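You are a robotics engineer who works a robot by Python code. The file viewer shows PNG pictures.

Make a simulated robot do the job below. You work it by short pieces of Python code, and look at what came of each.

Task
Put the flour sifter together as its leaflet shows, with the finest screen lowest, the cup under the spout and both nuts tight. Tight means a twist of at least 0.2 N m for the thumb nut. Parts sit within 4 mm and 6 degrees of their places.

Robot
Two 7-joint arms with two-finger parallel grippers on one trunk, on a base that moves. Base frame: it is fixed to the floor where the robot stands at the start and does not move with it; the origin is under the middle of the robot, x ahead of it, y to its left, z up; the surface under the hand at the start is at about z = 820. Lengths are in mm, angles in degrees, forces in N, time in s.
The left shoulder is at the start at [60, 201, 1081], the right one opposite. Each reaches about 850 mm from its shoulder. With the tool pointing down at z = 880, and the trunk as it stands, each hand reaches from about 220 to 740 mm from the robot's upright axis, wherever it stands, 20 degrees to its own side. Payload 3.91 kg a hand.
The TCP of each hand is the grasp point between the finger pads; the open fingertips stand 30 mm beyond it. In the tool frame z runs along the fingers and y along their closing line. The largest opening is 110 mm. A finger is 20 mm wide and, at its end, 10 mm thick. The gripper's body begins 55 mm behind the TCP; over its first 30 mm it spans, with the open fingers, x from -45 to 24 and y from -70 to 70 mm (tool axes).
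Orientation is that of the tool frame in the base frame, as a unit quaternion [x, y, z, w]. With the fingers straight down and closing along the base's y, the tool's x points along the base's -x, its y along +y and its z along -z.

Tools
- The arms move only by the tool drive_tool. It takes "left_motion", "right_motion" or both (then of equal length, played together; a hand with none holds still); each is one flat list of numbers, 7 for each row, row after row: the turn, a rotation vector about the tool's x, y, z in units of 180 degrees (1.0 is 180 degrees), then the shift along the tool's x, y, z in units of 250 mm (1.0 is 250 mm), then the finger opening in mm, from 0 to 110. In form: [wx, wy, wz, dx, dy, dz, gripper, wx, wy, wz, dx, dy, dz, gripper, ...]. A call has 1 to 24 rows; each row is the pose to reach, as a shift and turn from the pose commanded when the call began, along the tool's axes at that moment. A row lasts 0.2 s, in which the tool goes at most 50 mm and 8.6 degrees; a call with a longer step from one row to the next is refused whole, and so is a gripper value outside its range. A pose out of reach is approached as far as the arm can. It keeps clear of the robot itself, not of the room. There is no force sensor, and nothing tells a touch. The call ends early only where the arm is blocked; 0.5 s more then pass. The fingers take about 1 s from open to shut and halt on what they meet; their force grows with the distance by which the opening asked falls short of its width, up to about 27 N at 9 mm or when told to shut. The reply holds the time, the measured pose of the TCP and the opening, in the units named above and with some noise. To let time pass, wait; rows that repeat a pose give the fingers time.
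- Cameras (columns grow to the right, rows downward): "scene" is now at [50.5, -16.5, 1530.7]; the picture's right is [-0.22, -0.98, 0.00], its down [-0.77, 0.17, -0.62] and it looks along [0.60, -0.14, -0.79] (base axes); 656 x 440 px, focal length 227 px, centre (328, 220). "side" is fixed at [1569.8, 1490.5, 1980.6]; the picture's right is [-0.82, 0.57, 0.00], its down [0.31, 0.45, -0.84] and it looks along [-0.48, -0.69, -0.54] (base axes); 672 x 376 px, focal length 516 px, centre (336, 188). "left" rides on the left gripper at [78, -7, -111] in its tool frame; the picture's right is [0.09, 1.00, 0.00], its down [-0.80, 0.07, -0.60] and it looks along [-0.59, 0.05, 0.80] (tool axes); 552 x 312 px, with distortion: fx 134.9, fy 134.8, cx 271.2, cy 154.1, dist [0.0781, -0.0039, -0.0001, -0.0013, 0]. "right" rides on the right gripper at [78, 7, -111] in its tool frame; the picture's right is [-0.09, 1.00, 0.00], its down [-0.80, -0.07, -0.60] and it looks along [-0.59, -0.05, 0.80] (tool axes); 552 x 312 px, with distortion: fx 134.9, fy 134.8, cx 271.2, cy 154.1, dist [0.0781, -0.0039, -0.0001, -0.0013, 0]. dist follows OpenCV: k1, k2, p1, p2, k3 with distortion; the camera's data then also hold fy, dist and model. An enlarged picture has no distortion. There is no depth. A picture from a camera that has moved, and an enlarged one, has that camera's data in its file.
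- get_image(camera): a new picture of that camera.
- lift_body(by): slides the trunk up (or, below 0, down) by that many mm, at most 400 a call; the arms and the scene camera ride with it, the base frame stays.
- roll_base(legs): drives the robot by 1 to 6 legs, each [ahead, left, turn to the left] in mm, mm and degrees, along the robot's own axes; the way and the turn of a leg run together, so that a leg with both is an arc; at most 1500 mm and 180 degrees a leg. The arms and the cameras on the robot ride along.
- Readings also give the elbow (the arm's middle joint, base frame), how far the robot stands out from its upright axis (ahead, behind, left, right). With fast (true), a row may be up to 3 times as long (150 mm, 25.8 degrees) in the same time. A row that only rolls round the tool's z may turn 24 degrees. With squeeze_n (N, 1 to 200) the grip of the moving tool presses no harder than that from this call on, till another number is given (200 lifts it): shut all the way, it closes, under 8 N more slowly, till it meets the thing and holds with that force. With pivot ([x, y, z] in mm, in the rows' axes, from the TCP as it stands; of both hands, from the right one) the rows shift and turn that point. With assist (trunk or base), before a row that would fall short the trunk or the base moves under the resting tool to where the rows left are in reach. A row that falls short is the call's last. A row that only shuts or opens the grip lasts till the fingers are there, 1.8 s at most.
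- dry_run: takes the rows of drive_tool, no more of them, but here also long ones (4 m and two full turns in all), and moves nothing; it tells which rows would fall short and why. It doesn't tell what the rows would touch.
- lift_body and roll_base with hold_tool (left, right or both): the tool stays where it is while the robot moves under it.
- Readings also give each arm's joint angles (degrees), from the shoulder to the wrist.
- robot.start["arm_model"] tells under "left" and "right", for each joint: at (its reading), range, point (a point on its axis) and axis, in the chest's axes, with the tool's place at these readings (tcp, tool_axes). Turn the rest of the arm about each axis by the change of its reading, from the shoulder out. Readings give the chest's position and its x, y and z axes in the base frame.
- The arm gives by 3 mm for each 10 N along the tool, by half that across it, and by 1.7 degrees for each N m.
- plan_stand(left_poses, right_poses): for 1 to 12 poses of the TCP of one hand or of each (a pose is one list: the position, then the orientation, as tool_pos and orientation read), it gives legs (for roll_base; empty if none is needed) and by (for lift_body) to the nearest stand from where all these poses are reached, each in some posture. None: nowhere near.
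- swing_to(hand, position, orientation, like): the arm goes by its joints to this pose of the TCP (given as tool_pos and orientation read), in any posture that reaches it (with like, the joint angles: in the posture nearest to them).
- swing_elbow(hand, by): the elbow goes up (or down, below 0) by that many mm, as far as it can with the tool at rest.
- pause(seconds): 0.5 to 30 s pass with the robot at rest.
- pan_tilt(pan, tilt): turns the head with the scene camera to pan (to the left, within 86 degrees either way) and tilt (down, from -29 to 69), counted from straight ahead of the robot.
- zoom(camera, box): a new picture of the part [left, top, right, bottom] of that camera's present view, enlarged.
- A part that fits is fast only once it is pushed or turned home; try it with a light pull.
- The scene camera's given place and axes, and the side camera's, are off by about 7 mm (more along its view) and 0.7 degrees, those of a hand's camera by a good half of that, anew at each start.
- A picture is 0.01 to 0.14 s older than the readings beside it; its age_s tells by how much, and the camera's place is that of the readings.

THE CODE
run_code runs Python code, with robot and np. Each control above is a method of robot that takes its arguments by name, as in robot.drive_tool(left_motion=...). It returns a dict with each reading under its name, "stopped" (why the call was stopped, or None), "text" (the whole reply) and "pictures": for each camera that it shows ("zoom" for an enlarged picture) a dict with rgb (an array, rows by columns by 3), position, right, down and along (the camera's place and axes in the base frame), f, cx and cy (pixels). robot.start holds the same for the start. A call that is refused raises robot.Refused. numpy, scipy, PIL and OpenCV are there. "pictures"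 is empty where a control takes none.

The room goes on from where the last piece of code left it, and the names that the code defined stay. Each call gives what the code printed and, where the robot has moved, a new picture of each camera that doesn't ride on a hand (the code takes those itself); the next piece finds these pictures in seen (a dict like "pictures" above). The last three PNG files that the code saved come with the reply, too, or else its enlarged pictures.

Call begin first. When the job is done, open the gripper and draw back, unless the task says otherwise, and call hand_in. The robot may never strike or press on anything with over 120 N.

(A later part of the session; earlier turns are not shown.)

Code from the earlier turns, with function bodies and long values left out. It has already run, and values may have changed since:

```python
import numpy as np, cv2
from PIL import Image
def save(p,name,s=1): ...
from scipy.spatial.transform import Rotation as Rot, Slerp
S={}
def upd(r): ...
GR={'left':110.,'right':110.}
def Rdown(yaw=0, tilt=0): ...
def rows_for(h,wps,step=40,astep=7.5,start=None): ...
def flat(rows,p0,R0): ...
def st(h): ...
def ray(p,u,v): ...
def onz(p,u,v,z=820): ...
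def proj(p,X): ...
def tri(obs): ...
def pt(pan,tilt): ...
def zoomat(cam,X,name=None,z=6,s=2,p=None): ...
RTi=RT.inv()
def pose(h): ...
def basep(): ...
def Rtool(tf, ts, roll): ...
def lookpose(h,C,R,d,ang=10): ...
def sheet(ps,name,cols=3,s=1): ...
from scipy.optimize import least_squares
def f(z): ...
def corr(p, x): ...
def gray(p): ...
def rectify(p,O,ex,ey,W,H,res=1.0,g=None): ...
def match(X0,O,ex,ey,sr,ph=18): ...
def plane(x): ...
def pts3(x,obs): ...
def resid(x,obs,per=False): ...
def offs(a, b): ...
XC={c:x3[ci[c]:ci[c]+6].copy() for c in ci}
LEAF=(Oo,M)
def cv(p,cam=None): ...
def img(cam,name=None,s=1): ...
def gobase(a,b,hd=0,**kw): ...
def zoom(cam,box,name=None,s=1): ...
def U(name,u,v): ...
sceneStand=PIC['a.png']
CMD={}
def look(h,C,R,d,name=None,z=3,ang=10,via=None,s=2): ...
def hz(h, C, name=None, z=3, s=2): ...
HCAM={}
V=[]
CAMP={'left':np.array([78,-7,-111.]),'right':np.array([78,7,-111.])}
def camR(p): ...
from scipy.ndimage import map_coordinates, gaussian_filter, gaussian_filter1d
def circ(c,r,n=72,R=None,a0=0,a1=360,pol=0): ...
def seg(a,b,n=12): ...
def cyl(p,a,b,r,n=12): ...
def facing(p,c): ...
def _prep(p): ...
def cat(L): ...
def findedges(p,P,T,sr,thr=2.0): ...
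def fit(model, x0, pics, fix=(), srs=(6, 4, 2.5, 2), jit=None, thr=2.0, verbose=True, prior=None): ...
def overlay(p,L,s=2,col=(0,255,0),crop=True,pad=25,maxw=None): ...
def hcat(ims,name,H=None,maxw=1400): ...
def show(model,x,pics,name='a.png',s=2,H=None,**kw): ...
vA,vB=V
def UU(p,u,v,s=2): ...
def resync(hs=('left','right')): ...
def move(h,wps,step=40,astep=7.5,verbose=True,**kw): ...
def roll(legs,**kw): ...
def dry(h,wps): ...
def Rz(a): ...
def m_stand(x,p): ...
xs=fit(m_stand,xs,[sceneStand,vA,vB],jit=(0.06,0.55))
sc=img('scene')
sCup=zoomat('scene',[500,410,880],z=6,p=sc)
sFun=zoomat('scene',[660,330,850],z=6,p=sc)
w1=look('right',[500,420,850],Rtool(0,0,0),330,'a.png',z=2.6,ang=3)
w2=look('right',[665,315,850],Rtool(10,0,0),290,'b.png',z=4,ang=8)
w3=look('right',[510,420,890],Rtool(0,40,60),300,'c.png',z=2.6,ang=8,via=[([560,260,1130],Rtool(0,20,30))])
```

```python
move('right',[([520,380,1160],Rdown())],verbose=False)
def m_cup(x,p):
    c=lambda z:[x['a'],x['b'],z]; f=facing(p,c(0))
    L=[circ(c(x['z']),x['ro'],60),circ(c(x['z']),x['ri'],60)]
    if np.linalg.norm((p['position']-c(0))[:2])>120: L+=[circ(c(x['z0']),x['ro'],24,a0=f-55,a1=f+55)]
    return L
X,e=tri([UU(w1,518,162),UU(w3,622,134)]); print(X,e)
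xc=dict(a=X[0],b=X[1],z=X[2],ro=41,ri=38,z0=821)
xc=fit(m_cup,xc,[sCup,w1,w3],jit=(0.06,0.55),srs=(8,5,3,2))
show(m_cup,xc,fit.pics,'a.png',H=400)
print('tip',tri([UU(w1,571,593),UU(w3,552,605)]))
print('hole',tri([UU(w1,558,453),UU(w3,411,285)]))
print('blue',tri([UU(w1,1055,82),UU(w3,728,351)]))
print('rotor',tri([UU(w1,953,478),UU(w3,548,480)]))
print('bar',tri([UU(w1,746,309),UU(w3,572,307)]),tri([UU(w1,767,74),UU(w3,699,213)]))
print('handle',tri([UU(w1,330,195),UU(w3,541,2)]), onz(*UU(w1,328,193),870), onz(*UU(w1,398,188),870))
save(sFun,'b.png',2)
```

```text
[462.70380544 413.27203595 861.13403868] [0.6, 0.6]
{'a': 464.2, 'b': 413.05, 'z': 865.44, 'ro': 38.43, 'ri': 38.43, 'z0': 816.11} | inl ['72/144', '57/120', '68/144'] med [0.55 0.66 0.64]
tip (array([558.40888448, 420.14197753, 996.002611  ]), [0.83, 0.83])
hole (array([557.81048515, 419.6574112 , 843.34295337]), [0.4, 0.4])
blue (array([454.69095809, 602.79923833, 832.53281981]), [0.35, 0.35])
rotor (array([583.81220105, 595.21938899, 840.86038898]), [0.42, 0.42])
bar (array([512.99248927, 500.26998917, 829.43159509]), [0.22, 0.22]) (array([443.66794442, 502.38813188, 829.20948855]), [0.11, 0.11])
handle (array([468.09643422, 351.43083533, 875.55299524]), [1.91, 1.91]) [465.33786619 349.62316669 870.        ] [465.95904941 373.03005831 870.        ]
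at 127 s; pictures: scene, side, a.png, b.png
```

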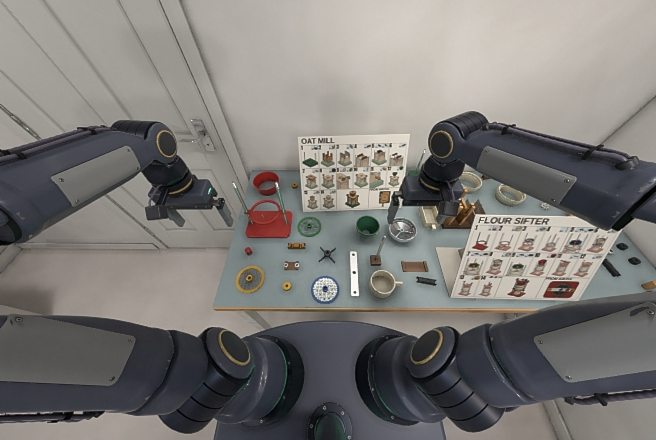

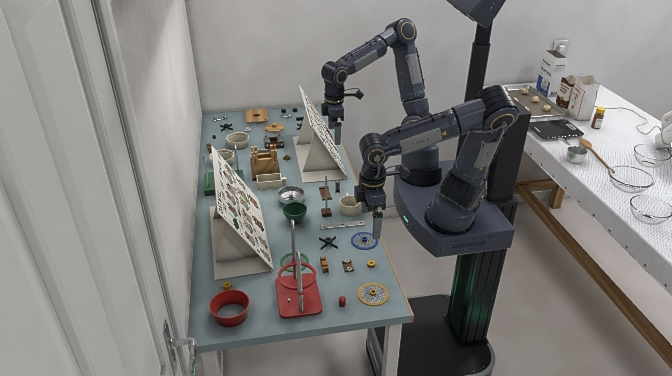

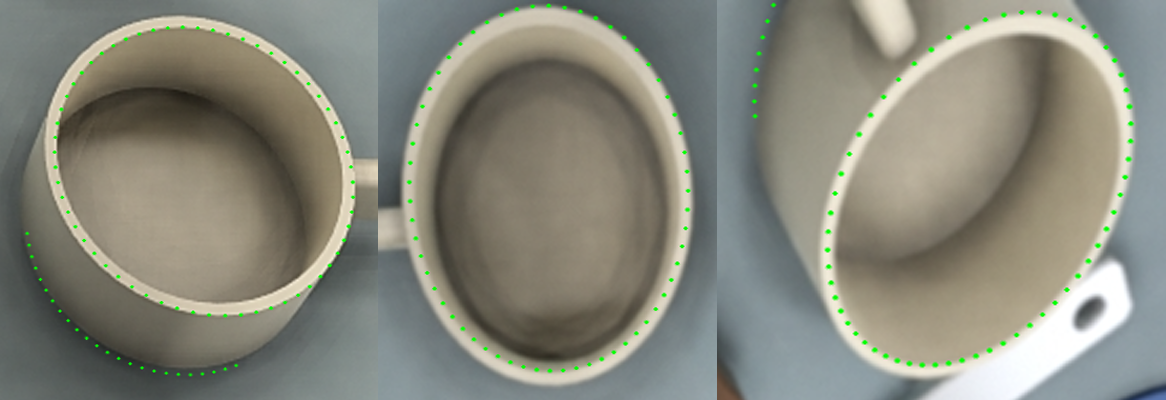

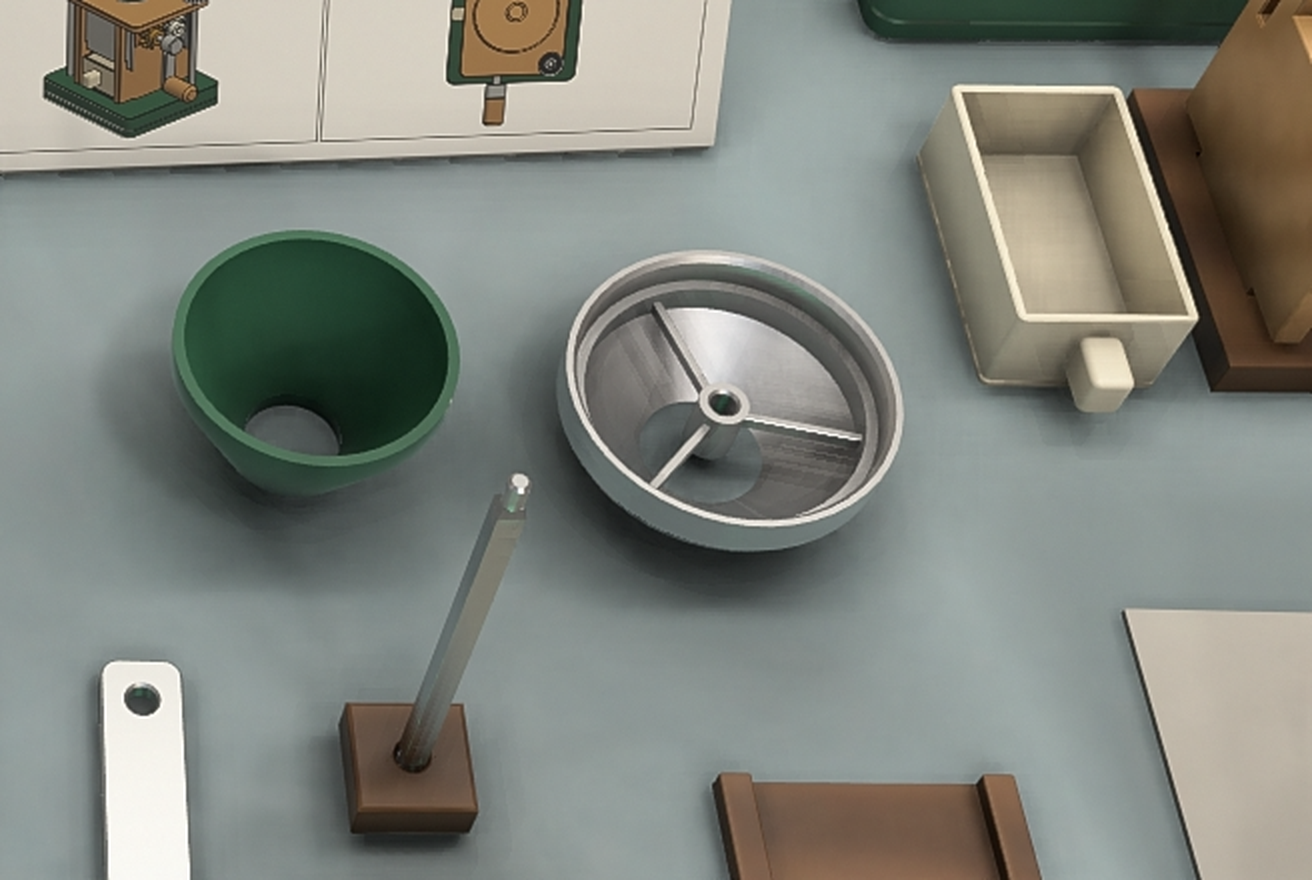

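```python
def m_cup(x,p):
    c=lambda z:[x['a'],x['b'],z]; f=facing(p,c(0))
    L=[circ(c(x['z']),x['ro'],60),circ(c(x['z']),x['ro']-x['t'],60)]
    if np.linalg.norm((p['position']-c(0))[:2])>120: L+=[circ(c(x['z0']),x['ro'],24,a0=f-55,a1=f+55)]
    return L
xc=dict(a=465.5,b=413,z=871,ro=40,t=3,z0=821)
xc=fit(m_cup,xc,[sCup,w1,w3],fix=('t',),srs=(6,4,3))
xc=fit(m_cup,xc,[sCup,w1,w3],jit=(0.06,0.55),srs=(2,1.5))
i1=[overlay(p,m_cup(xc,p)) for p in fit.pics]
X,e=tri([UU(sFun,724,404),UU(w2,519,350)]); print(X,e)
X2,e=tri([UU(sFun,735,388),UU(w2,517,337)]); print(X2,e)
def m_fun(x,p):
    c=lambda z:[x['a'],x['b'],z]; f=facing(p,c(0))
    return [circ(c(x['z']),x['ro'],60),circ(c(x['z']),x['ro']-x['t'],60),circ(c(x['zh']),x['rh'],20),circ(c(x['zh']),x['rb'],16),circ(c(x['zs']),x['rs'],30,a0=f+80,a1=f+280),circ(c(x['zc']),x['ro'],16,a0=f-50,a1=f+50)]
xf=dict(a=X[0],b=X[1],z=X[2]+10,ro=52,t=2.5,zh=X[2],rh=8,rb=4.5,zs=X[2]+2,rs=43,zc=X[2]-4)
xf=fit(m_fun,xf,[sFun,w2],fix=('t',),srs=(6,4,3))
xf=fit(m_fun,xf,[sFun,w2],jit=(0.06,0.55),srs=(2,1.5))
hcat([overlay(p,m_fun(xf,p),3) for p in fit.pics],'b.png'); hcat(i1,'a.png',H=300)
zoomat('side',[600,370,870],'c.png',z=6)
```

```text
{'a': 466.19, 'b': 412.77, 'z': 867.62, 'ro': 39.52, 't': 3, 'z0': 816.85} | inl ['39/144', '91/120', '101/144'] med [1.41 0.29 0.28]
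{'a': 465.87, 'b': 413.29, 'z': 867.21, 'ro': 39.83, 't': 3.38, 'z0': 820.42} | inl ['50/144', '115/120', '117/144'] med [0.49 0.09 0.11]
[676.61849177 306.83160078 849.16699698] [0.26, 0.26]
[668.33535225 308.64420383 868.26129912] [1.8, 1.8]
{'a': 676.67, 'b': 306.75, 'z': 858.53, 'ro': 51.83, 't': 2.5, 'zh': 849.76, 'rh': 8.07, 'rb': 4.89, 'zs': 850.28, 'rs': 44.45, 'zc': 843.77} | inl ['143/202', '128/202'] med [0.35 0.51]
{'a': 677.59, 'b': 306.47, 'z': 857.1, 'ro': 52.18, 't': 3.12, 'zh': 847.85, 'rh': 8.1, 'rb': 4.95, 'zs': 848.25, 'rs': 44.7, 'zc': 842.11} | inl ['160/202', '145/202'] med [0.25 0.31]
at 127 s; pictures: b.png, a.png, c.png
```

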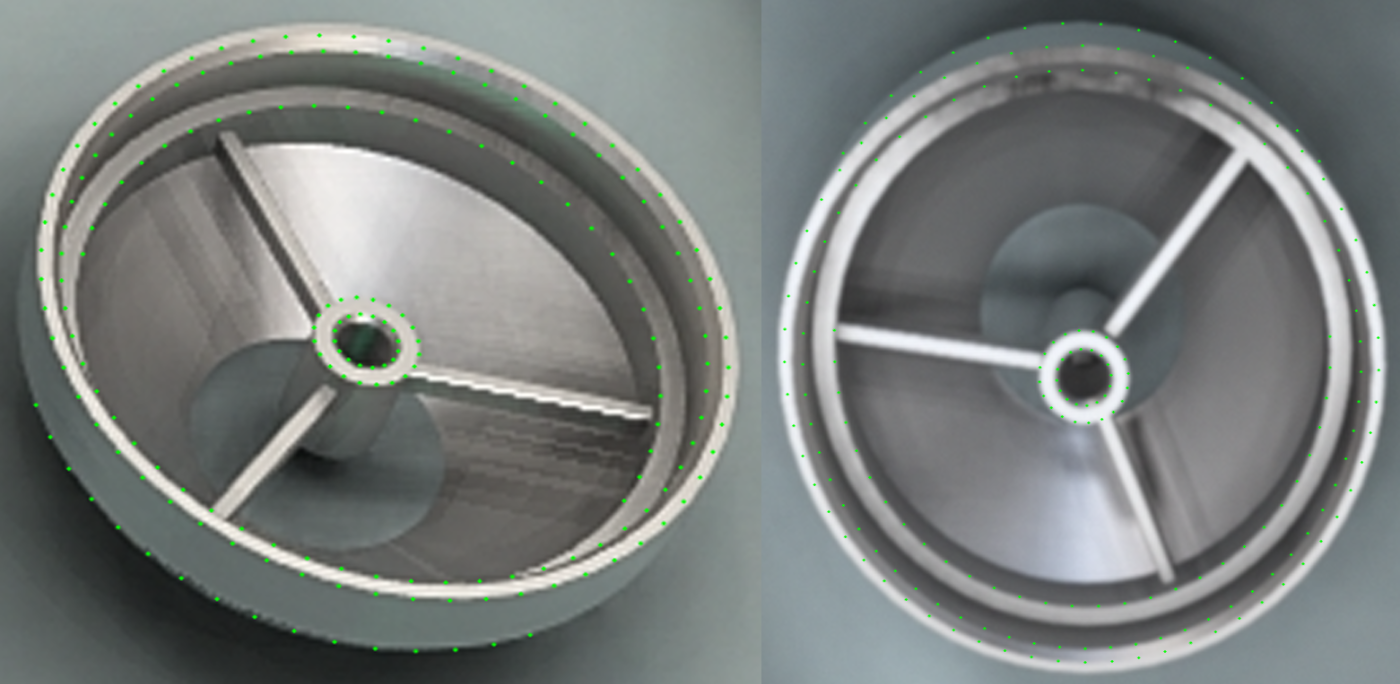

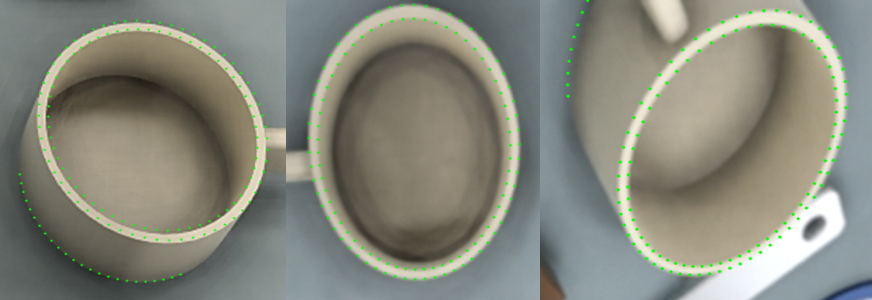

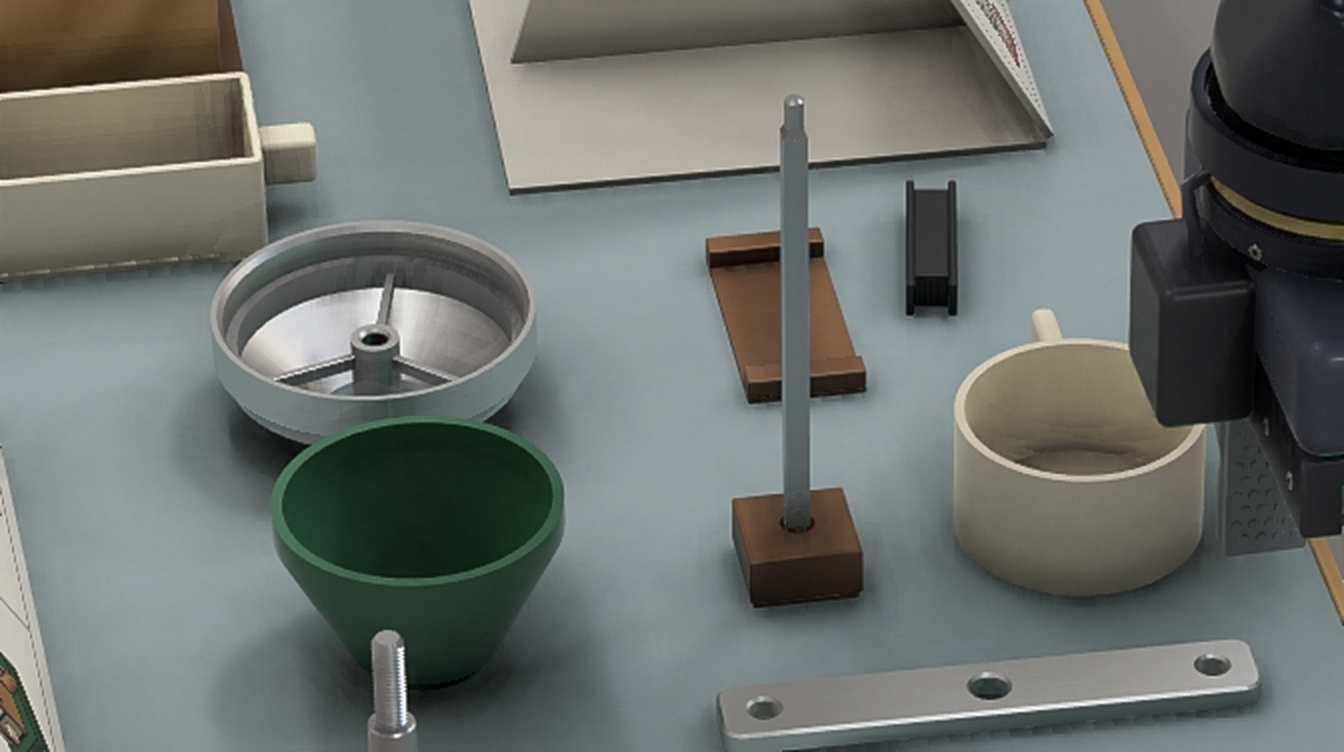

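```python
for p,x0 in ((sCup,dict(a=462,b=413.3,z=869)),(w1,dict(a=465.9,b=413.3,z=869)),(w3,dict(a=465.9,b=412,z=869))):
    x=dict(xc); x.update(x0); x['t']=3.2
    x=fit(m_cup,x,[p],fix=('z','t'),srs=(4,3,2))
    print(p['position'])
print(S['chest position'],S['chest axes'],S['robot x, y, heading'])
```

```text
{'a': 463.56, 'b': 414.29, 'z': 869, 'ro': 39.8, 't': 3.2, 'z0': 816.48} | inl ['131/144'] med [0.09]
[ 196.96830889  595.96175501 1586.50462898]
Traceback (most recent call last):
  File "code28", line 4, in <module>
    x=fit(m_cup,x,[p],fix=('z','t'),srs=(4,3,2))
  File "code23", line 65, in fit
    s=least_squares(res,v0,loss=loss,f_scale=fs,x_scale='jac',max_nfev=30)
  File "code23", line 50, in res
    out.append((((proj(q,cat(model(y,q))[0])-e)*n).sum(1))[ok])
                  ~~~~~~~~~~~~~~~~~~~~~~~~~~^~
ValueError: operands could not be broadcast together with shapes (144,2) (120,2)
at 127 s; pictures: none, as the robot has not moved
```

```python
def Rzx(z,x):
    z=np.array(z,float);z/=np.linalg.norm(z);x=np.array(x,float);x-=z*(x@z);x/=np.linalg.norm(x)
    return Rot.from_matrix(np.stack([x,np.cross(z,x),z],1))
def grid_view(p,O,ex,ey,x0,x1,y0,y1,res=0.25,stepg=10):
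    W,H=int((x1-x0)/res),int((y1-y0)/res)
    gx,gy=np.meshgrid(x0+np.arange(W)*res,y0+np.arange(H)*res)
    uv=proj(p,np.array(O)+gx.reshape(-1,1)*np.array(ex)+gy.reshape(-1,1)*np.array(ey)).reshape(H,W,2).astype(np.float32)
    im=cv2.remap(np.asarray(p['rgb']).astype(np.uint8),uv[...,0],uv[...,1],cv2.INTER_CUBIC)
    o=im.copy()
    if stepg:
        for x in np.arange(np.ceil(x0/stepg)*stepg,x1,stepg):
            i=int(round((x-x0)/res)); cv2.line(o,(i,0),(i,H),(255,255,0),1)
        for y in np.arange(np.ceil(y0/stepg)*stepg,y1,stepg):
            i=int(round((y-y0)/res)); cv2.line(o,(0,i),(W,i),(255,255,0),1)
        im=cv2.addWeighted(im,0.72,o,0.28,0)
        k=max(1,int(np.ceil(34*res/stepg)))*stepg
        for x in np.arange(np.ceil(x0/k)*k,x1,k): cv2.putText(im,'%g'%x,(int((x-x0)/res)+1,11),0,0.38,(255,255,0),1,cv2.LINE_AA)
        for y in np.arange(np.ceil(y0/k)*k,y1,k): cv2.putText(im,'%g'%y,(1,int((y-y0)/res)-2),0,0.38,(255,255,0),1,cv2.LINE_AA)
    return im
P1=np.array([540,660,1230.]); R1=Rzx([0,1,0],[-0.69,0,0.72]); R2=R1*Rot.from_euler('z',90,degrees=True)
print(dry('right',[([540,560,1230],Rzx([0,1,-1],[-1,0,0])),(P1,Rzx([0,1,0],[-1,0,0])),(P1,R1),(P1,R1*Rot.from_euler('z',-90,degrees=True))]))
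move('right',[([540,560,1230],Rzx([0,1,-1],[-1,0,0])),(P1,Rzx([0,1,0],[-1,0,0])),(P1,R1,40)])
ims=[]
tp,tR=pose('right'); g=zoomat('scene',tp+tR.apply([0,0,-70]),z=3.6); M=tR.as_matrix()
ims.append(grid_view(g,tp,M[:,2],M[:,1],-190,40,-80,80,res=0.3))
R3=R1*Rot.from_euler('z',-90,degrees=True)
move('right',[(P1,R3)])
tp,tR=pose('right'); g=zoomat('scene',tp+tR.apply([15,0,-70]),z=3.6); M=tR.as_matrix()
ims.append(grid_view(g,tp,M[:,2],M[:,0],-190,40,-55,115,res=0.3))
Image.fromarray(ims[0]).save('a.png');Image.fromarray(ims[1]).save('b.png')
print(g['position'],tR.inv().apply(g['position']-tp))
```

```text
every row is in reach
right p=[ 539.1  661.6 1231.3] z=[ 0.001  1.    -0.001] y=[0.725 0.    0.689] w=40.6 j=[ 38.  58.  78. 115.  30.  20.  35.]
right p=[ 538.8  660.7 1230. ] z=[ 0.003  1.    -0.003] y=[-0.691  0.004  0.723] w=40.6 j=[ 40.  68.  87. 115. -11.  18. -19.]
[ 198.27905713  596.20993419 1587.90203533] [ -1.2568228  493.70280958 -66.68719289]
at 134 s; pictures: scene, side, a.png, b.png
```

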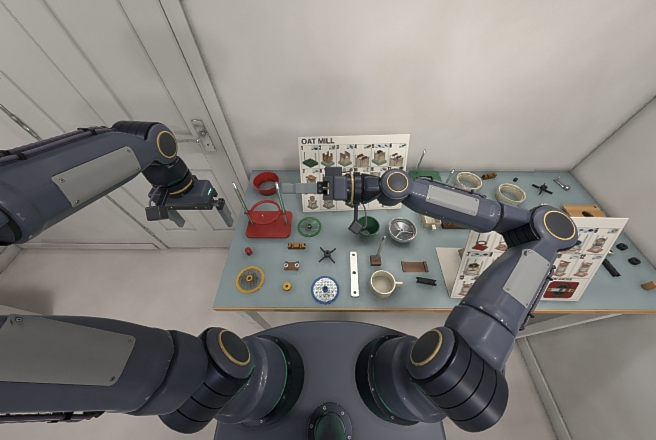

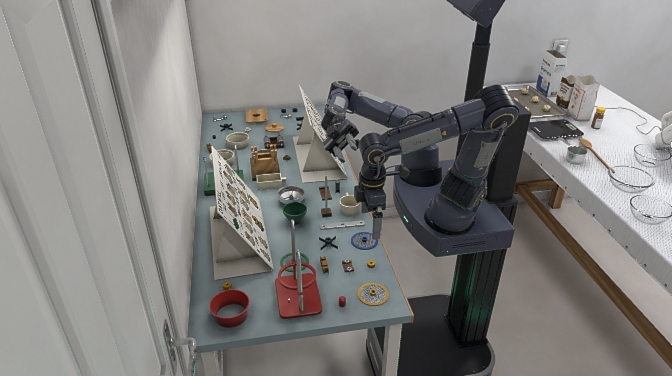

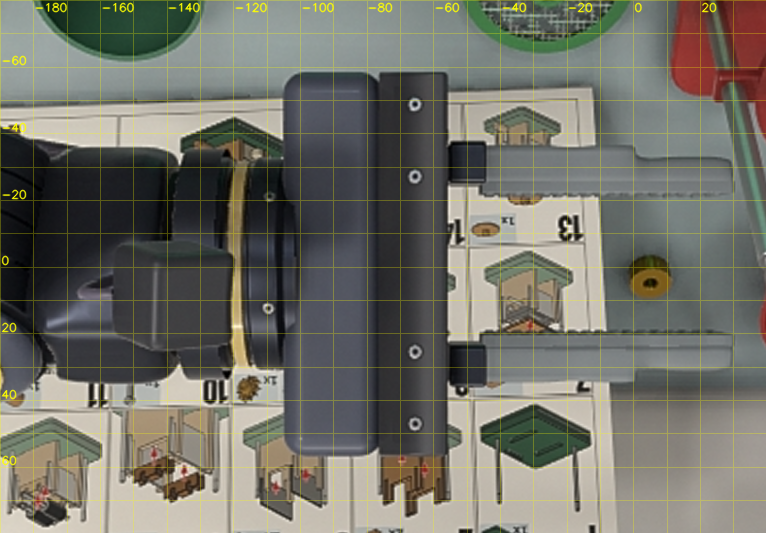

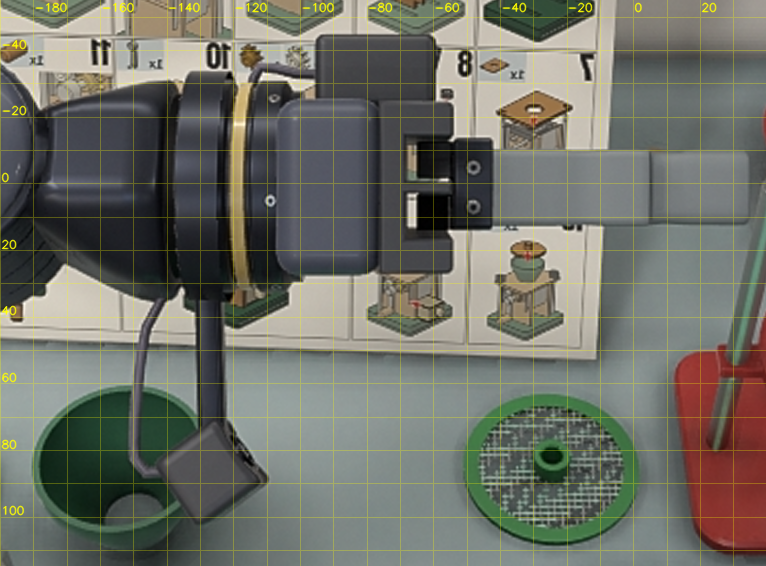

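```python
move('right',[(P1,Rzx([0,1,0],[-1,0,0])),([540,540,1230],Rzx([0,1,-1],[-1,0,0])),([470,330,1200],Rdown(),110)])
sc=img('scene')
oBL=onz(sc,306,212,821);oBR=onz(sc,401,208,821);oTL=onz(sc,298,137,1082);oTR=onz(sc,410,134,1082); print(oBL,oBR,oTL,oTR)
def boxpts(x0,x1,y0,y1,z0,z1,d=4):
    g=[np.linspace(a,b,max(2,int(abs(b-a)/d)+1)) for a,b in((x0,x1),(y0,y1),(z0,z1))]
    X=np.stack(np.meshgrid(*g,indexing='ij'),-1); m=np.zeros(X.shape[:3],bool); m[[0,-1]]=1;m[:,[0,-1]]=1;m[:,:,[0,-1]]=1
    return X[m]
def gpts(h,w):
    sg=-7 if h=='left' else 7; o={}
    o['finger']=np.concatenate([boxpts(-10,10,s*w/2,s*(w/2+t),z0,z1,2.5) for s in(1,-1) for t,z0,z1 in((10,0,30),(14,-46,0))])
    o['body']=np.concatenate([boxpts(-12,12,s*w/2,s*(w/2+15),-70,-45) for s in(1,-1)]+[boxpts(-24,24,-55,55,-103,-55),boxpts(-45,-24,-20,20,-118,-59)])
    t=np.linspace(0,2*np.pi,30)
    o['wrist']=np.concatenate([np.stack([r*np.cos(t),r*np.sin(t),0*t+z],1) for z,r in [(z,35) for z in range(-103,-170,-8)]+[(z,48) for z in range(-175,-245,-8)]])
    o['cam']=np.concatenate([boxpts(70,103,sg-17,sg+17,-145,-109,5),boxpts(30,90,sg-6,sg+6,-152,-122,6)])
    return o
def sd_cyl(c,r,z0,z1):
    def f(P):
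        d=np.stack([np.hypot(P[:,0]-c[0],P[:,1]-c[1])-r,np.maximum(z0-P[:,2],P[:,2]-z1)],1)
        return np.linalg.norm(np.maximum(d,0),axis=1)+np.minimum(d.max(1),0)
    return f
def sd_box(c,hs,R=None):
    def f(P):
        Q=P-np.array(c,float)
        if R is not None: Q=R.inv().apply(Q)
        d=np.abs(Q)-np.array(hs,float)
        return np.linalg.norm(np.maximum(d,0),axis=1)+np.minimum(d.max(1),0)
    return f
def sd_aabb(a0,a1,b0,b1,z0,z1): return sd_box([(a0+a1)/2,(b0+b1)/2,(z0+z1)/2],[(a1-a0)/2,(b1-b0)/2,(z1-z0)/2])
def sd_leaf(BL,BR):
    ex=(BR-BL)/np.linalg.norm(BR-BL); n=np.cross([0,0,1],ex); up=n*0.5+np.array([0,0,.866]); w=np.linalg.norm(BR-BL)/2; c=(BL+BR)/2
    f1=sd_box(c+up*153,[w+2,153,3],Rot.from_matrix(np.stack([ex,up,np.cross(ex,up)],1)))
    f2=sd_box(c+n*130+[0,0,75],[w*0.8,65,80],Rot.from_matrix(np.stack([ex,n,[0,0,1]],1)))
    return lambda P:np.minimum(f1(P),f2(P))
OB={'table':sd_aabb(376,1000,-586,955,790,820),'wall':lambda P:1000-P[:,0],'rwall':lambda P:P[:,1]+586,
 'leafS':sd_leaf(np.array([421,186,821.]),np.array([412,-239,821.])),'leafO':sd_leaf(oBL,oBR),
 'postL':sd_cyl((720.3,900.1),6,820,1064),'postR':sd_cyl((719.3,760.4),6,820,1064),'plate':sd_aabb(654,786,739,921,820,832),'sring':sd_cyl((719.8,830.2),58,902,911),
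 'shaft':sd_cyl((558,420),6,820,997),'block':sd_aabb(540,576,402,438,820,844),'cup':sd_cyl((465,413.5),40,820,869),'funnel':sd_cyl((677.5,306.5),52.5,820,858),
 'ghop':sd_cyl(onz(sc,367,225,880),48,820,882),'rhop':sd_cyl(onz(sc,266,181,872),60,820,874),'knob':sd_cyl(onz(sc,249,252,830),11,820,850),
 'bear':sd_box(np.r_[onz(sc,296,246,830)[:2],830],[9,34,10]),'wash':sd_box(np.r_[onz(sc,292,266,826)[:2],826],[18,28,7]),'nut1':sd_cyl(onz(sc,287,286,828),13,820,835),
 'rotor1':sd_cyl((583.8,595.2),44,820,841),'blue':sd_cyl((454.7,602.8),48,820,833),'yellow':sd_cyl(onz(sc,250,279,824),48,820,833),'green':sd_cyl((711,669.4),48,820,833),'bar':sd_aabb(430,596,487,514,820,830),
 'drawer':sd_aabb(660,800,150,225,820,865),'rack':sd_aabb(690,800,0,165,820,960),'gbase':sd_aabb(850,990,60,225,820,1010)}
def sd_plat(P):
    x,y,hd=basep(); zc=S['chest position'][2]
    Q=Rz(-hd).apply(P-[x,y,0]); front=182-95*(np.abs(Q[:,1])/250)**2
    d=np.stack([np.maximum(Q[:,0]-front,-130-Q[:,0]),np.abs(Q[:,1])-255,np.abs(Q[:,2]-(zc-205))-45],1)
    return np.linalg.norm(np.maximum(d,0),axis=1)+np.minimum(d.max(1),0)
OB['platform']=sd_plat
def check(h,wps,ign=(),lim=15,start=None,extra=None,pr=True):
    rows=rows_for(h,wps,12,4,start=start or CMD[h]); best={}; cache={}
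    for p,R,g in rows:
        if g not in cache:
            cache[g]=gpts(h,g)
            if extra is not None: cache[g]['load']=extra
        for n,G in cache[g].items():
            P=R.apply(G)+p; c=P.mean(0); rad=np.linalg.norm(P-c,axis=1).max()
            for k,f in OB.items():
                if k in ign or f(c[None])[0]>rad+lim: continue
                d=f(P).min()
                if d<lim and d<best.get((n,k),(1e9,))[0]: best[(n,k)]=(round(float(d),1),np.round(p).tolist())
    if pr: print('clear' if not best else best)
    return best
print({k:np.round(onz(sc,*v)) for k,v in dict(ghop=(367,225,880),rhop=(266,181,872),knob=(249,252,830),bear=(296,246,830),wash=(292,266,826),nut1=(287,286,828),yellow=(250,279,824),nut2=(294,186,828)).items()})
# leaflet panels, rectified
Oo,M=LEAF
ims=[]
for u,v in((175,80),(245,80),(315,80)):
    Xp=Oo+M[:,0]*u+M[:,1]*v; g=zoomat('scene',Xp,z=6,p=sc); ims.append(grid_view(g,Oo,M[:,0],M[:,1],u-36,u+36,v-40,v+45,res=0.16,stepg=0))
hcat(ims,'a.png')
```

```text
right p=[ 469.4  332.8 1201.1] z=[ 0.002 -0.002 -1.   ] y=[ 0.004  1.    -0.002] w=109.9 j=[ 65. -17.  59. 109.  -6.  77.  -6.]
[783.94421544 685.03495466 821.        ] [805.83552194 276.46280897 821.        ] [ 933.3075713   703.16982008 1082.        ] [ 952.94603408  284.21777506 1082.        ]
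{'ghop': array([677., 445., 880.]), 'rhop': array([917., 865., 872.]), 'knob': array([590., 886., 830.]), 'bear': array([615., 713., 830.]), 'wash': array([536., 722., 826.]), 'nut1': array([462., 732., 828.]), 'yellow': array([488., 864., 824.]), 'nut2': array([929., 747., 828.])}
at 138 s; pictures: scene, side, a.png
```

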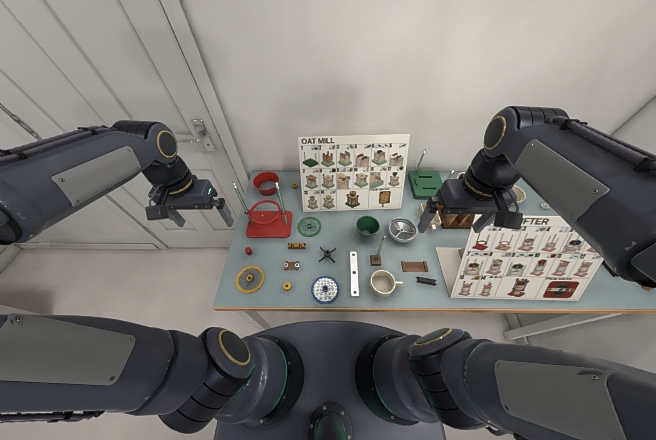

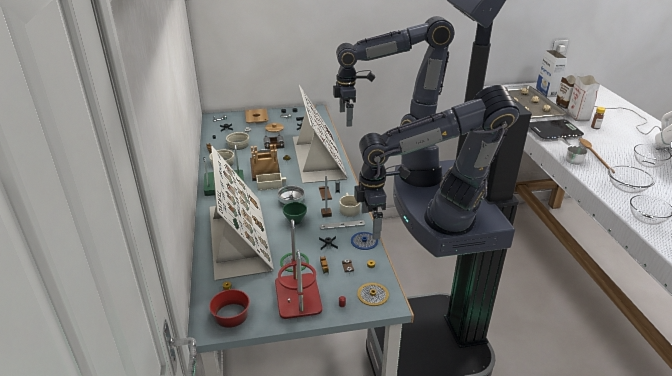

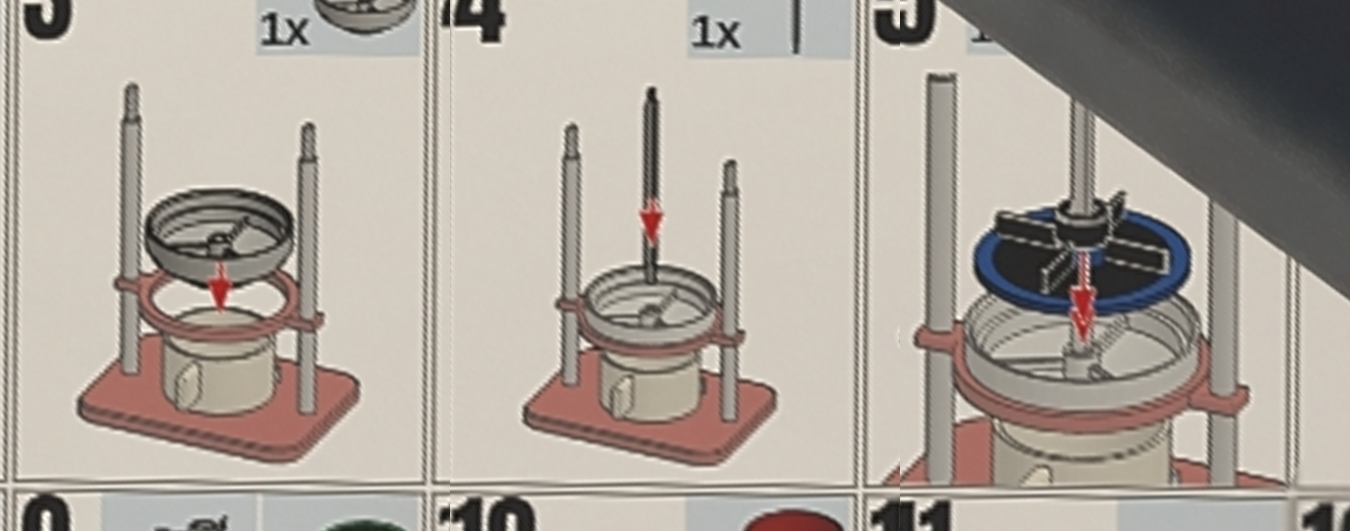

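```python
Rg=Rdown(90,25)
def tcp_for(Xw,R,xt): return np.array(Xw,float)-R.apply(xt)
Pg=tcp_for([465.4,357,850],Rg,[0,0,20])
pre=Pg+[0,0,70]
W_=[([480,340,1120],Rdown(90,10),50),(pre,Rg,50)]
check('right',W_+[(Pg,Rg,50)],lim=30); print(dry('right',W_+[(Pg,Rg)]))
move('right',W_); print(RTi.apply(S['right_elbow']))
c1=hz('right',[465,390,850],'a.png',z=3)
c2=zoomat('scene',[465,390,850],'b.png',z=6,s=1.5)
```

```text
{('finger', 'cup'): (9.7, [465.0, 349.0, 891.0]), ('cam', 'leafS'): (17.3, [465.0, 349.0, 868.0]), ('finger', 'table'): (16.7, [465.0, 349.0, 868.0])}
every row is in reach
right p=[464.9 350.3 938. ] z=[-0.005  0.421 -0.907] y=[-1.    -0.001  0.005] w=50.2 j=[ 55.  29.  34. 128. -23.  31. -94.]
[ 298.36236255  163.95350138 1369.3       ]
at 142 s; pictures: scene, side, a.png, b.png
```

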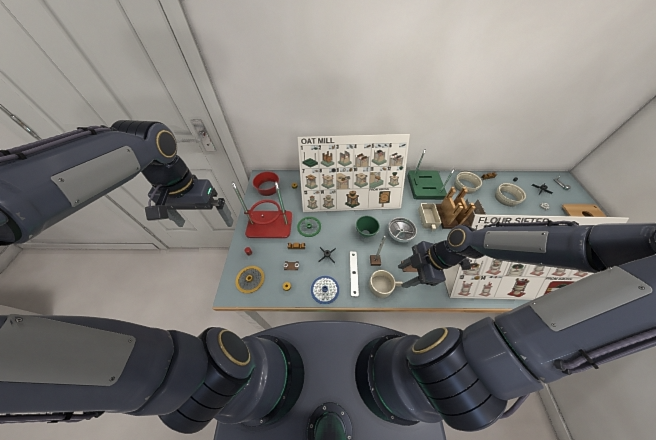

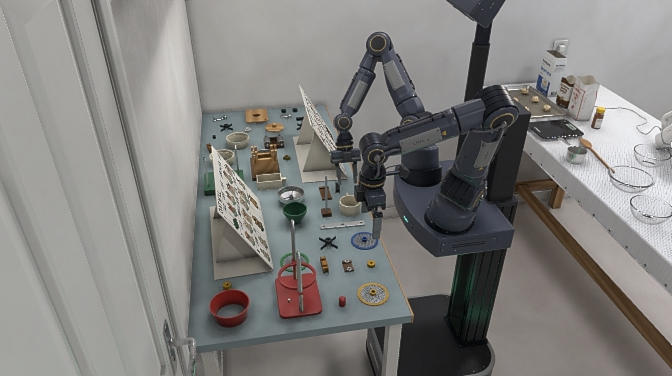

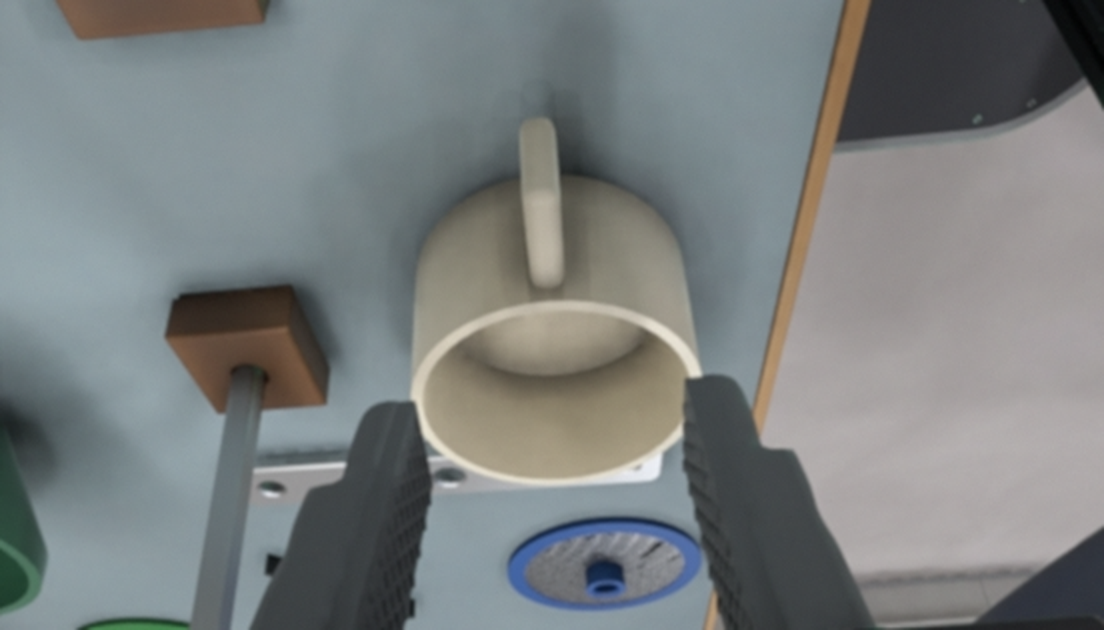

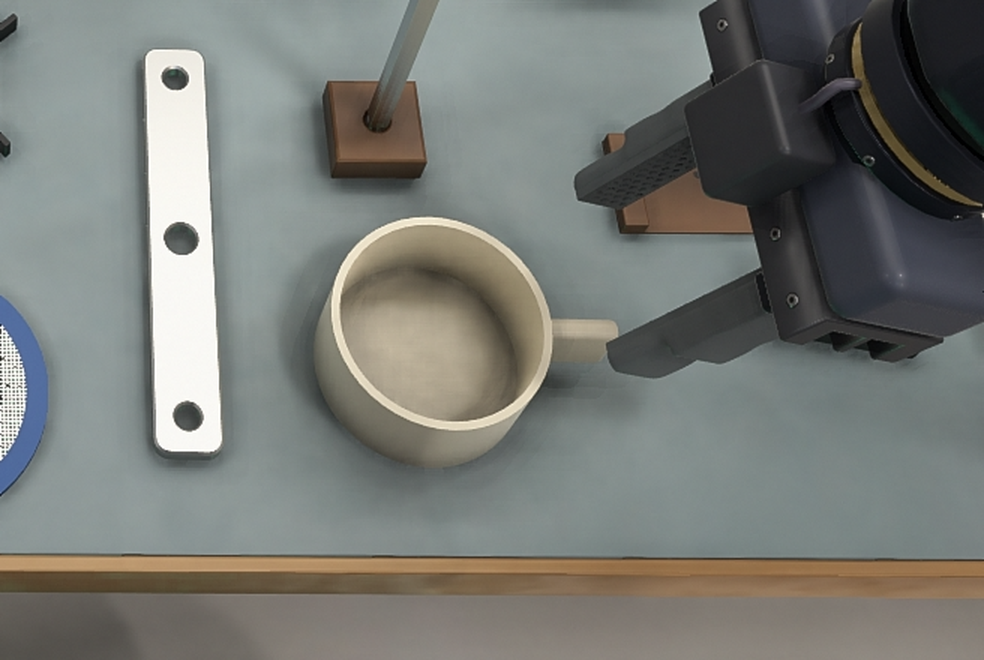

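```python
xc=fit(m_cup,dict(xc,a=465,b=413.5,z=868,z0=819),[c1,c2,w1,w3],jit=(0.08,0.6),srs=(6,4,2.5,1.5),fix=('t',))
c1f=fit.pics[0]; c2f=fit.pics[1]
print('handle top outer',tri([UU(c1f,543,198),UU(c2f,617,326,1.5)]),'root',tri([UU(c1f,547,288),UU(c2f,553,326,1.5)]))
o,d=ray(*UU(c1f,537,118)); print('bottom outer',o+d*(350.5-o[1])/d[1])
def rawtool(p):
    h=p['cam']; r=p['raw']; Rc=Rot.from_matrix(np.stack([r['right'],r['down'],r['along']],1))*Rot.from_matrix(HCAM[h].T).inv()
    return r['position']-Rc.apply(CAMP[h]),Rc
def intool(p):
    # same picture with the camera expressed in the tool frame
    h=p['cam']; q=dict(p); q['position']=CAMP[h].copy(); q['right'],q['down'],q['along']=HCAM[h]; return corr(q,XC[h])
def m_fing(x,p):
    L=[]
    for s in(1,-1):
        y=s*x['w']/2+x['y']
        L+=[seg([10+x['x'],y+s*2,30+x['z']],[10+x['x'],y+s*8,30+x['z']],5),seg([10+x['x'],y+s*10,4+x['z']],[10+x['x'],y+s*10,26+x['z']],8),seg([10+x['x'],y+s*14,-25+x['z']],[10+x['x'],y+s*14,-3+x['z']],8),seg([-10+x['x'],y,-10+x['z']],[-10+x['x'],y,27+x['z']],10),seg([-8+x['x'],y,30+x['z']],[8+x['x'],y,30+x['z']],5)]
    return L
show(m_fing,dict(w=50.2,x=0,y=0,z=0),[intool(c1)],'a.png',s=3)
```

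```text
{'a': 465.35, 'b': 413.71, 'z': 865.06, 'ro': 40.09, 't': 3.38, 'z0': 821.55} | inl ['114/144', '143/144', '115/120', '111/144'] med [0.13 0.21 0.1  0.1 ]
handle top outer (array([463.83717553, 348.48846149, 861.01105853]), [0.62, 0.62]) root (array([464.33552514, 372.40031075, 862.09078558]), [0.23, 0.23])
bottom outer [463.6339251 350.5       831.3806112]
at 142 s; pictures: a.png
```

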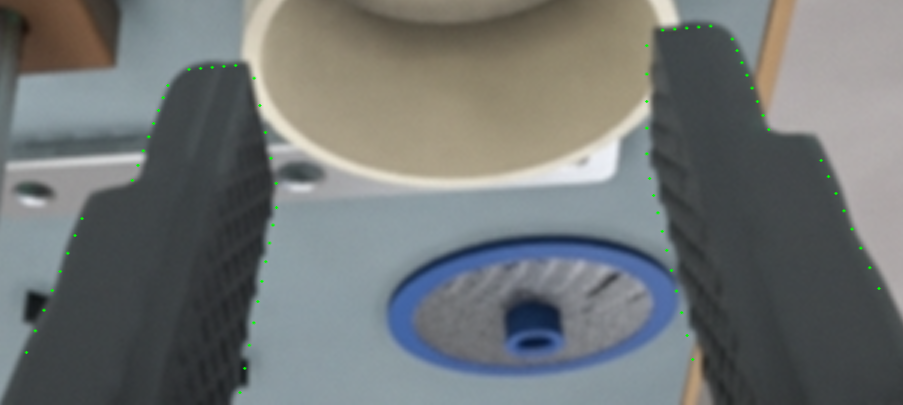

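```python
def grip(h,w,n=2,**kw):
    r=upd(robot.drive_tool(**{h+'_motion':[0,0,0,0,0,0,float(w)]*n},**kw)); GR[h]=w
    if r['stopped']: print('STOPPED',r['stopped']); resync([h])
    print(h,'width',S[h+'_width'],'dev',np.round(pose(h)[0]-CMD[h][0],1)); return r
Rg=Rdown(88.7,25); Pg=tcp_for([464.0,356,847],Rg,[0,0,20])
move('right',[(Pg+[0,0,30],Rg,34),(Pg,Rg,34)],step=20)
grip('right',0,4)
move('right',[(Pg+[0,0,40],Rg)],step=10)
c3=hz('right',[465,395,885],'a.png',z=3)
def m_cupT(x,p):
    R=Rot.from_rotvec(np.radians([x['rx'],x['ry'],0])); R=x_R0*R; c=np.array([x['a'],x['b'],x['z']])
    f=R.inv().apply(p['position']-c); f=np.degrees(np.arctan2(f[1],f[0]))
    return [circ(c,40.05,60,R),circ(c,36.7,60,R),circ(c-R.apply([0,0,44.5]),40,20,R,a0=f-50,a1=f+50)]+cyl(p,c-R.apply([0,0,3]),c-R.apply([0,0,42]),40.05,8)
x_R0=Rot.identity()
c4=zoomat('scene',[465,400,890],z=6)
xh=fit(m_cupT,dict(a=465.35,b=413.7,z=905,rx=0,ry=0),[c3,c4],jit=(0.08,0.6),srs=(8,5,3,2))
show(m_cupT,xh,fit.pics,'b.png',H=350)
```

```text
right p=[461.3 347.2 865.4] z=[ 0.007  0.423 -0.906] y=[-1.     0.018  0.001] w=34.1 j=[ 50.  42.  23. 126. -32.  20. -91.]
right width 7.4 dev [-2.9 -0.6  0.7]
right p=[461.8 346.3 905.1] z=[ 0.009  0.423 -0.906] y=[-1.     0.026  0.002] w=7.4 j=[ 53.  35.  29. 128. -28.  26. -92.]
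{'a': 465.23, 'b': 413.52, 'z': 904.25, 'rx': -0.16, 'ry': -0.0} | inl ['38/156', '153/156'] med [0.34 0.16]
at 146 s; pictures: scene, side, a.png, b.png
```

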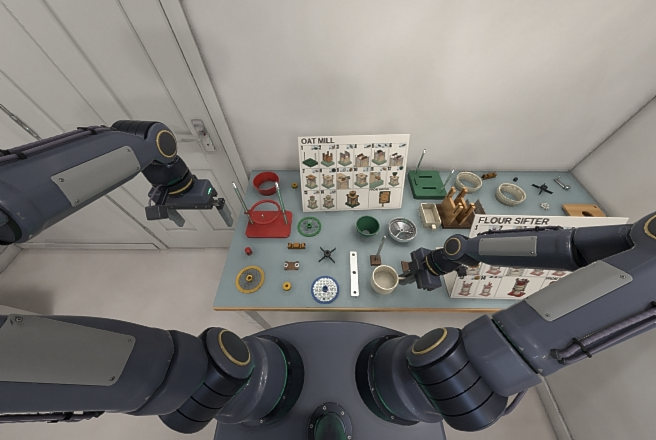

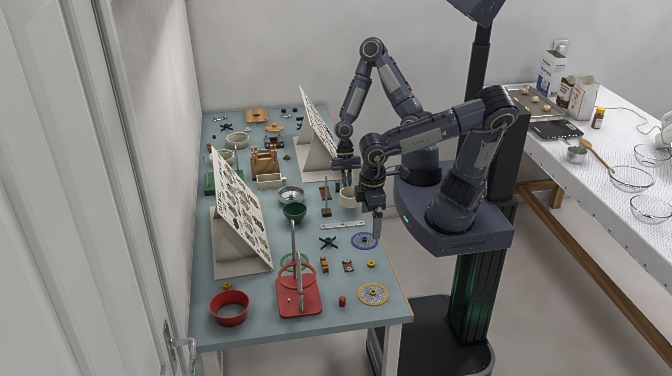

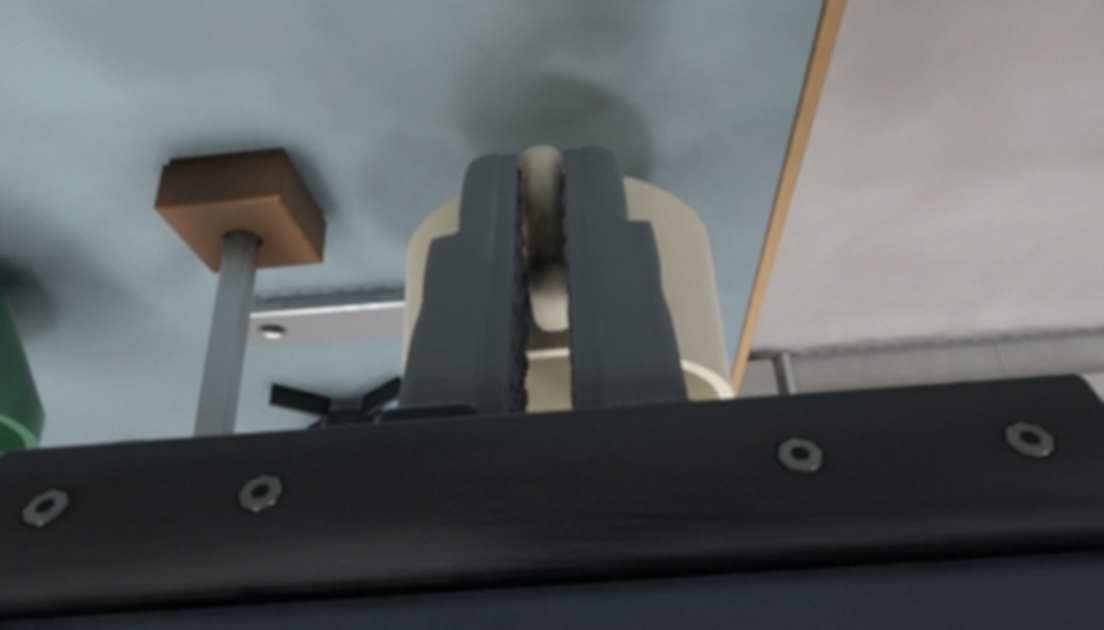

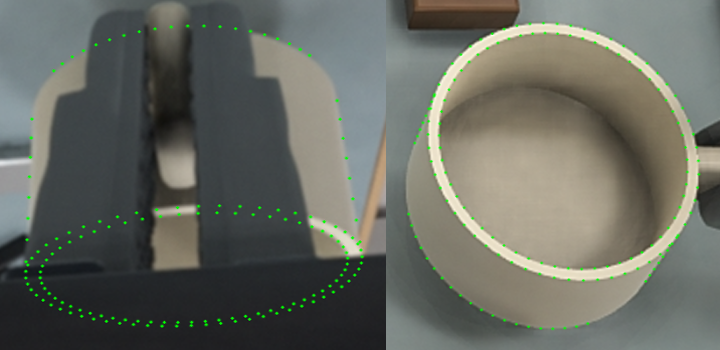

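```python
def toolof(q):
    # tool pose implied by a (calibrated, possibly jitter-corrected) hand picture
    h=q['cam']; t=intool(q)
    Rw=Rot.from_matrix(np.stack([q['right'],q['down'],q['along']],1)); Rt=Rot.from_matrix(np.stack([t['right'],t['down'],t['along']],1))
    R=Rw*Rt.inv(); return q['position']-R.apply(t['position']),R
print('cmd',CMD['right'][0],'read',pose('right')[0],'cam',toolof(c3)[0],'fit',toolof(fit.pics[0])[0])
tp,tR=toolof(fit.pics[0]); cupT=tR.inv().apply(np.array([xh['a'],xh['b'],xh['z']])-tp); print(cupT)
def ringpts(c,R,r,zs):
    return np.concatenate([circ(np.array(c)+R.apply([0,0,z]),r,40,R)[0] for z in zs])
load=ringpts(cupT,tR.inv(),40,[0,-15,-30,-45])
del OB['cup']
Rp=Rdown(-0.4,25)
def P_cup(c): return np.array(c,float)-Rp.apply(cupT)
W_=[([462,347,1090],Rg),([480,500,1090],Rdown(45,25)),(P_cup([600,830,1060]),Rp),(P_cup([605,830,925]),Rp),(P_cup([640,830,905]),Rp)]
move('left',[([430,1000,1180],Rdown())])
check('right',W_,extra=load,lim=20); print(dry('right',W_+[(P_cup([720,830,878]),Rp)]))
check('right',[(P_cup([680,830,884]),Rp),(P_cup([720,830,877]),Rp)],start=W_[-1],extra=load,lim=20)
```

```text
cmd [463.80823837 347.54981033 905.12615574] read [461.83781109 346.34447628 905.1       ] cam [463.5891709  346.76736495 905.30228229] fit [463.4173323  346.55346746 905.05692003]
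[-6.03579420e+01 -3.97143567e-03  2.90675527e+01]
left p=[ 430.6  999.2 1182.3] z=[-0.004 -0.001 -1.   ] y=[-0.005  1.    -0.001] w=110.1 j=[ 55. -12.  24. 106. -13.  75. -29.]
{('load', 'sring'): (-3.0, [573.0, 830.0, 906.0])}
every row is in reach
{('load', 'sring'): (2.2, [583.0, 830.0, 901.0]), ('load', 'plate'): (-0.0, [653.0, 830.0, 878.0]), ('load', 'table'): (12.0, [653.0, 830.0, 878.0]), ('finger', 'plate'): (14.4, [653.0, 830.0, 878.0]), ('finger', 'sring'): (8.2, [653.0, 830.0, 878.0])}
at 148 s; pictures: scene, side
```

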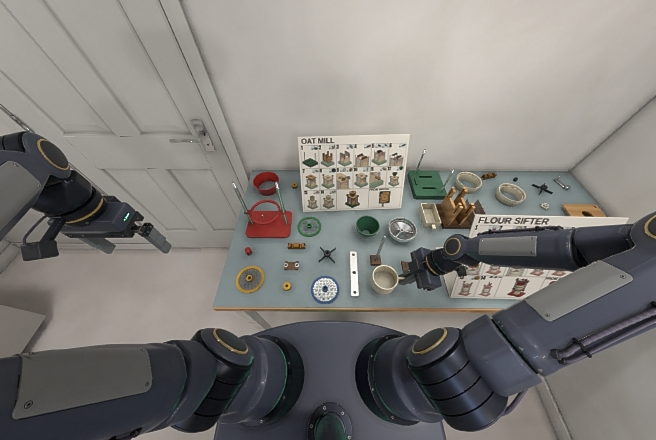

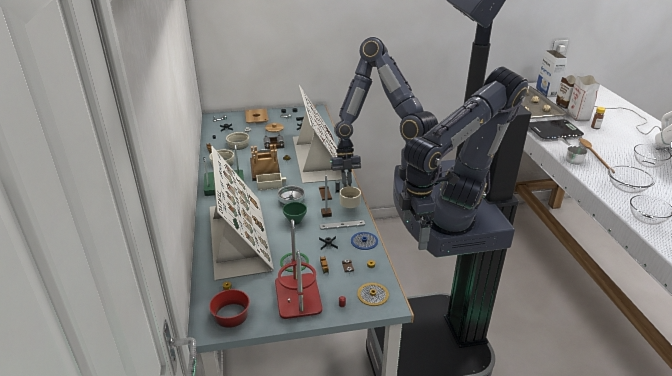

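```python
W_=[([462,347,1090],Rg),([480,500,1090],Rdown(45,25)),(P_cup([595,818,1060]),Rp),(P_cup([600,818,888]),Rp)]
W2=[(P_cup([660,828,886]),Rp),(P_cup([706,830,884]),Rp)]
check('right',W_+W2,extra=load,lim=20)
move('right',W_); 
c5=zoomat('scene',[660,830,870],'a.png',z=4.5,s=1.5)
```

```text
{('load', 'knob'): (17.8, [533.0, 818.0, 889.0]), ('load', 'plate'): (7.0, [639.0, 830.0, 885.0]), ('load', 'sring'): (14.9, [553.0, 822.0, 888.0]), ('load', 'table'): (19.0, [639.0, 830.0, 885.0]), ('finger', 'sring'): (17.9, [639.0, 830.0, 885.0])}
right p=[532.5 818.5 886.3] z=[ 0.422 -0.007 -0.907] y=[ 0.008  1.    -0.004] w=7.4 j=[-58.  76.   1.  81. -56.  40. 104.]
at 155 s; pictures: scene, side, a.png
```

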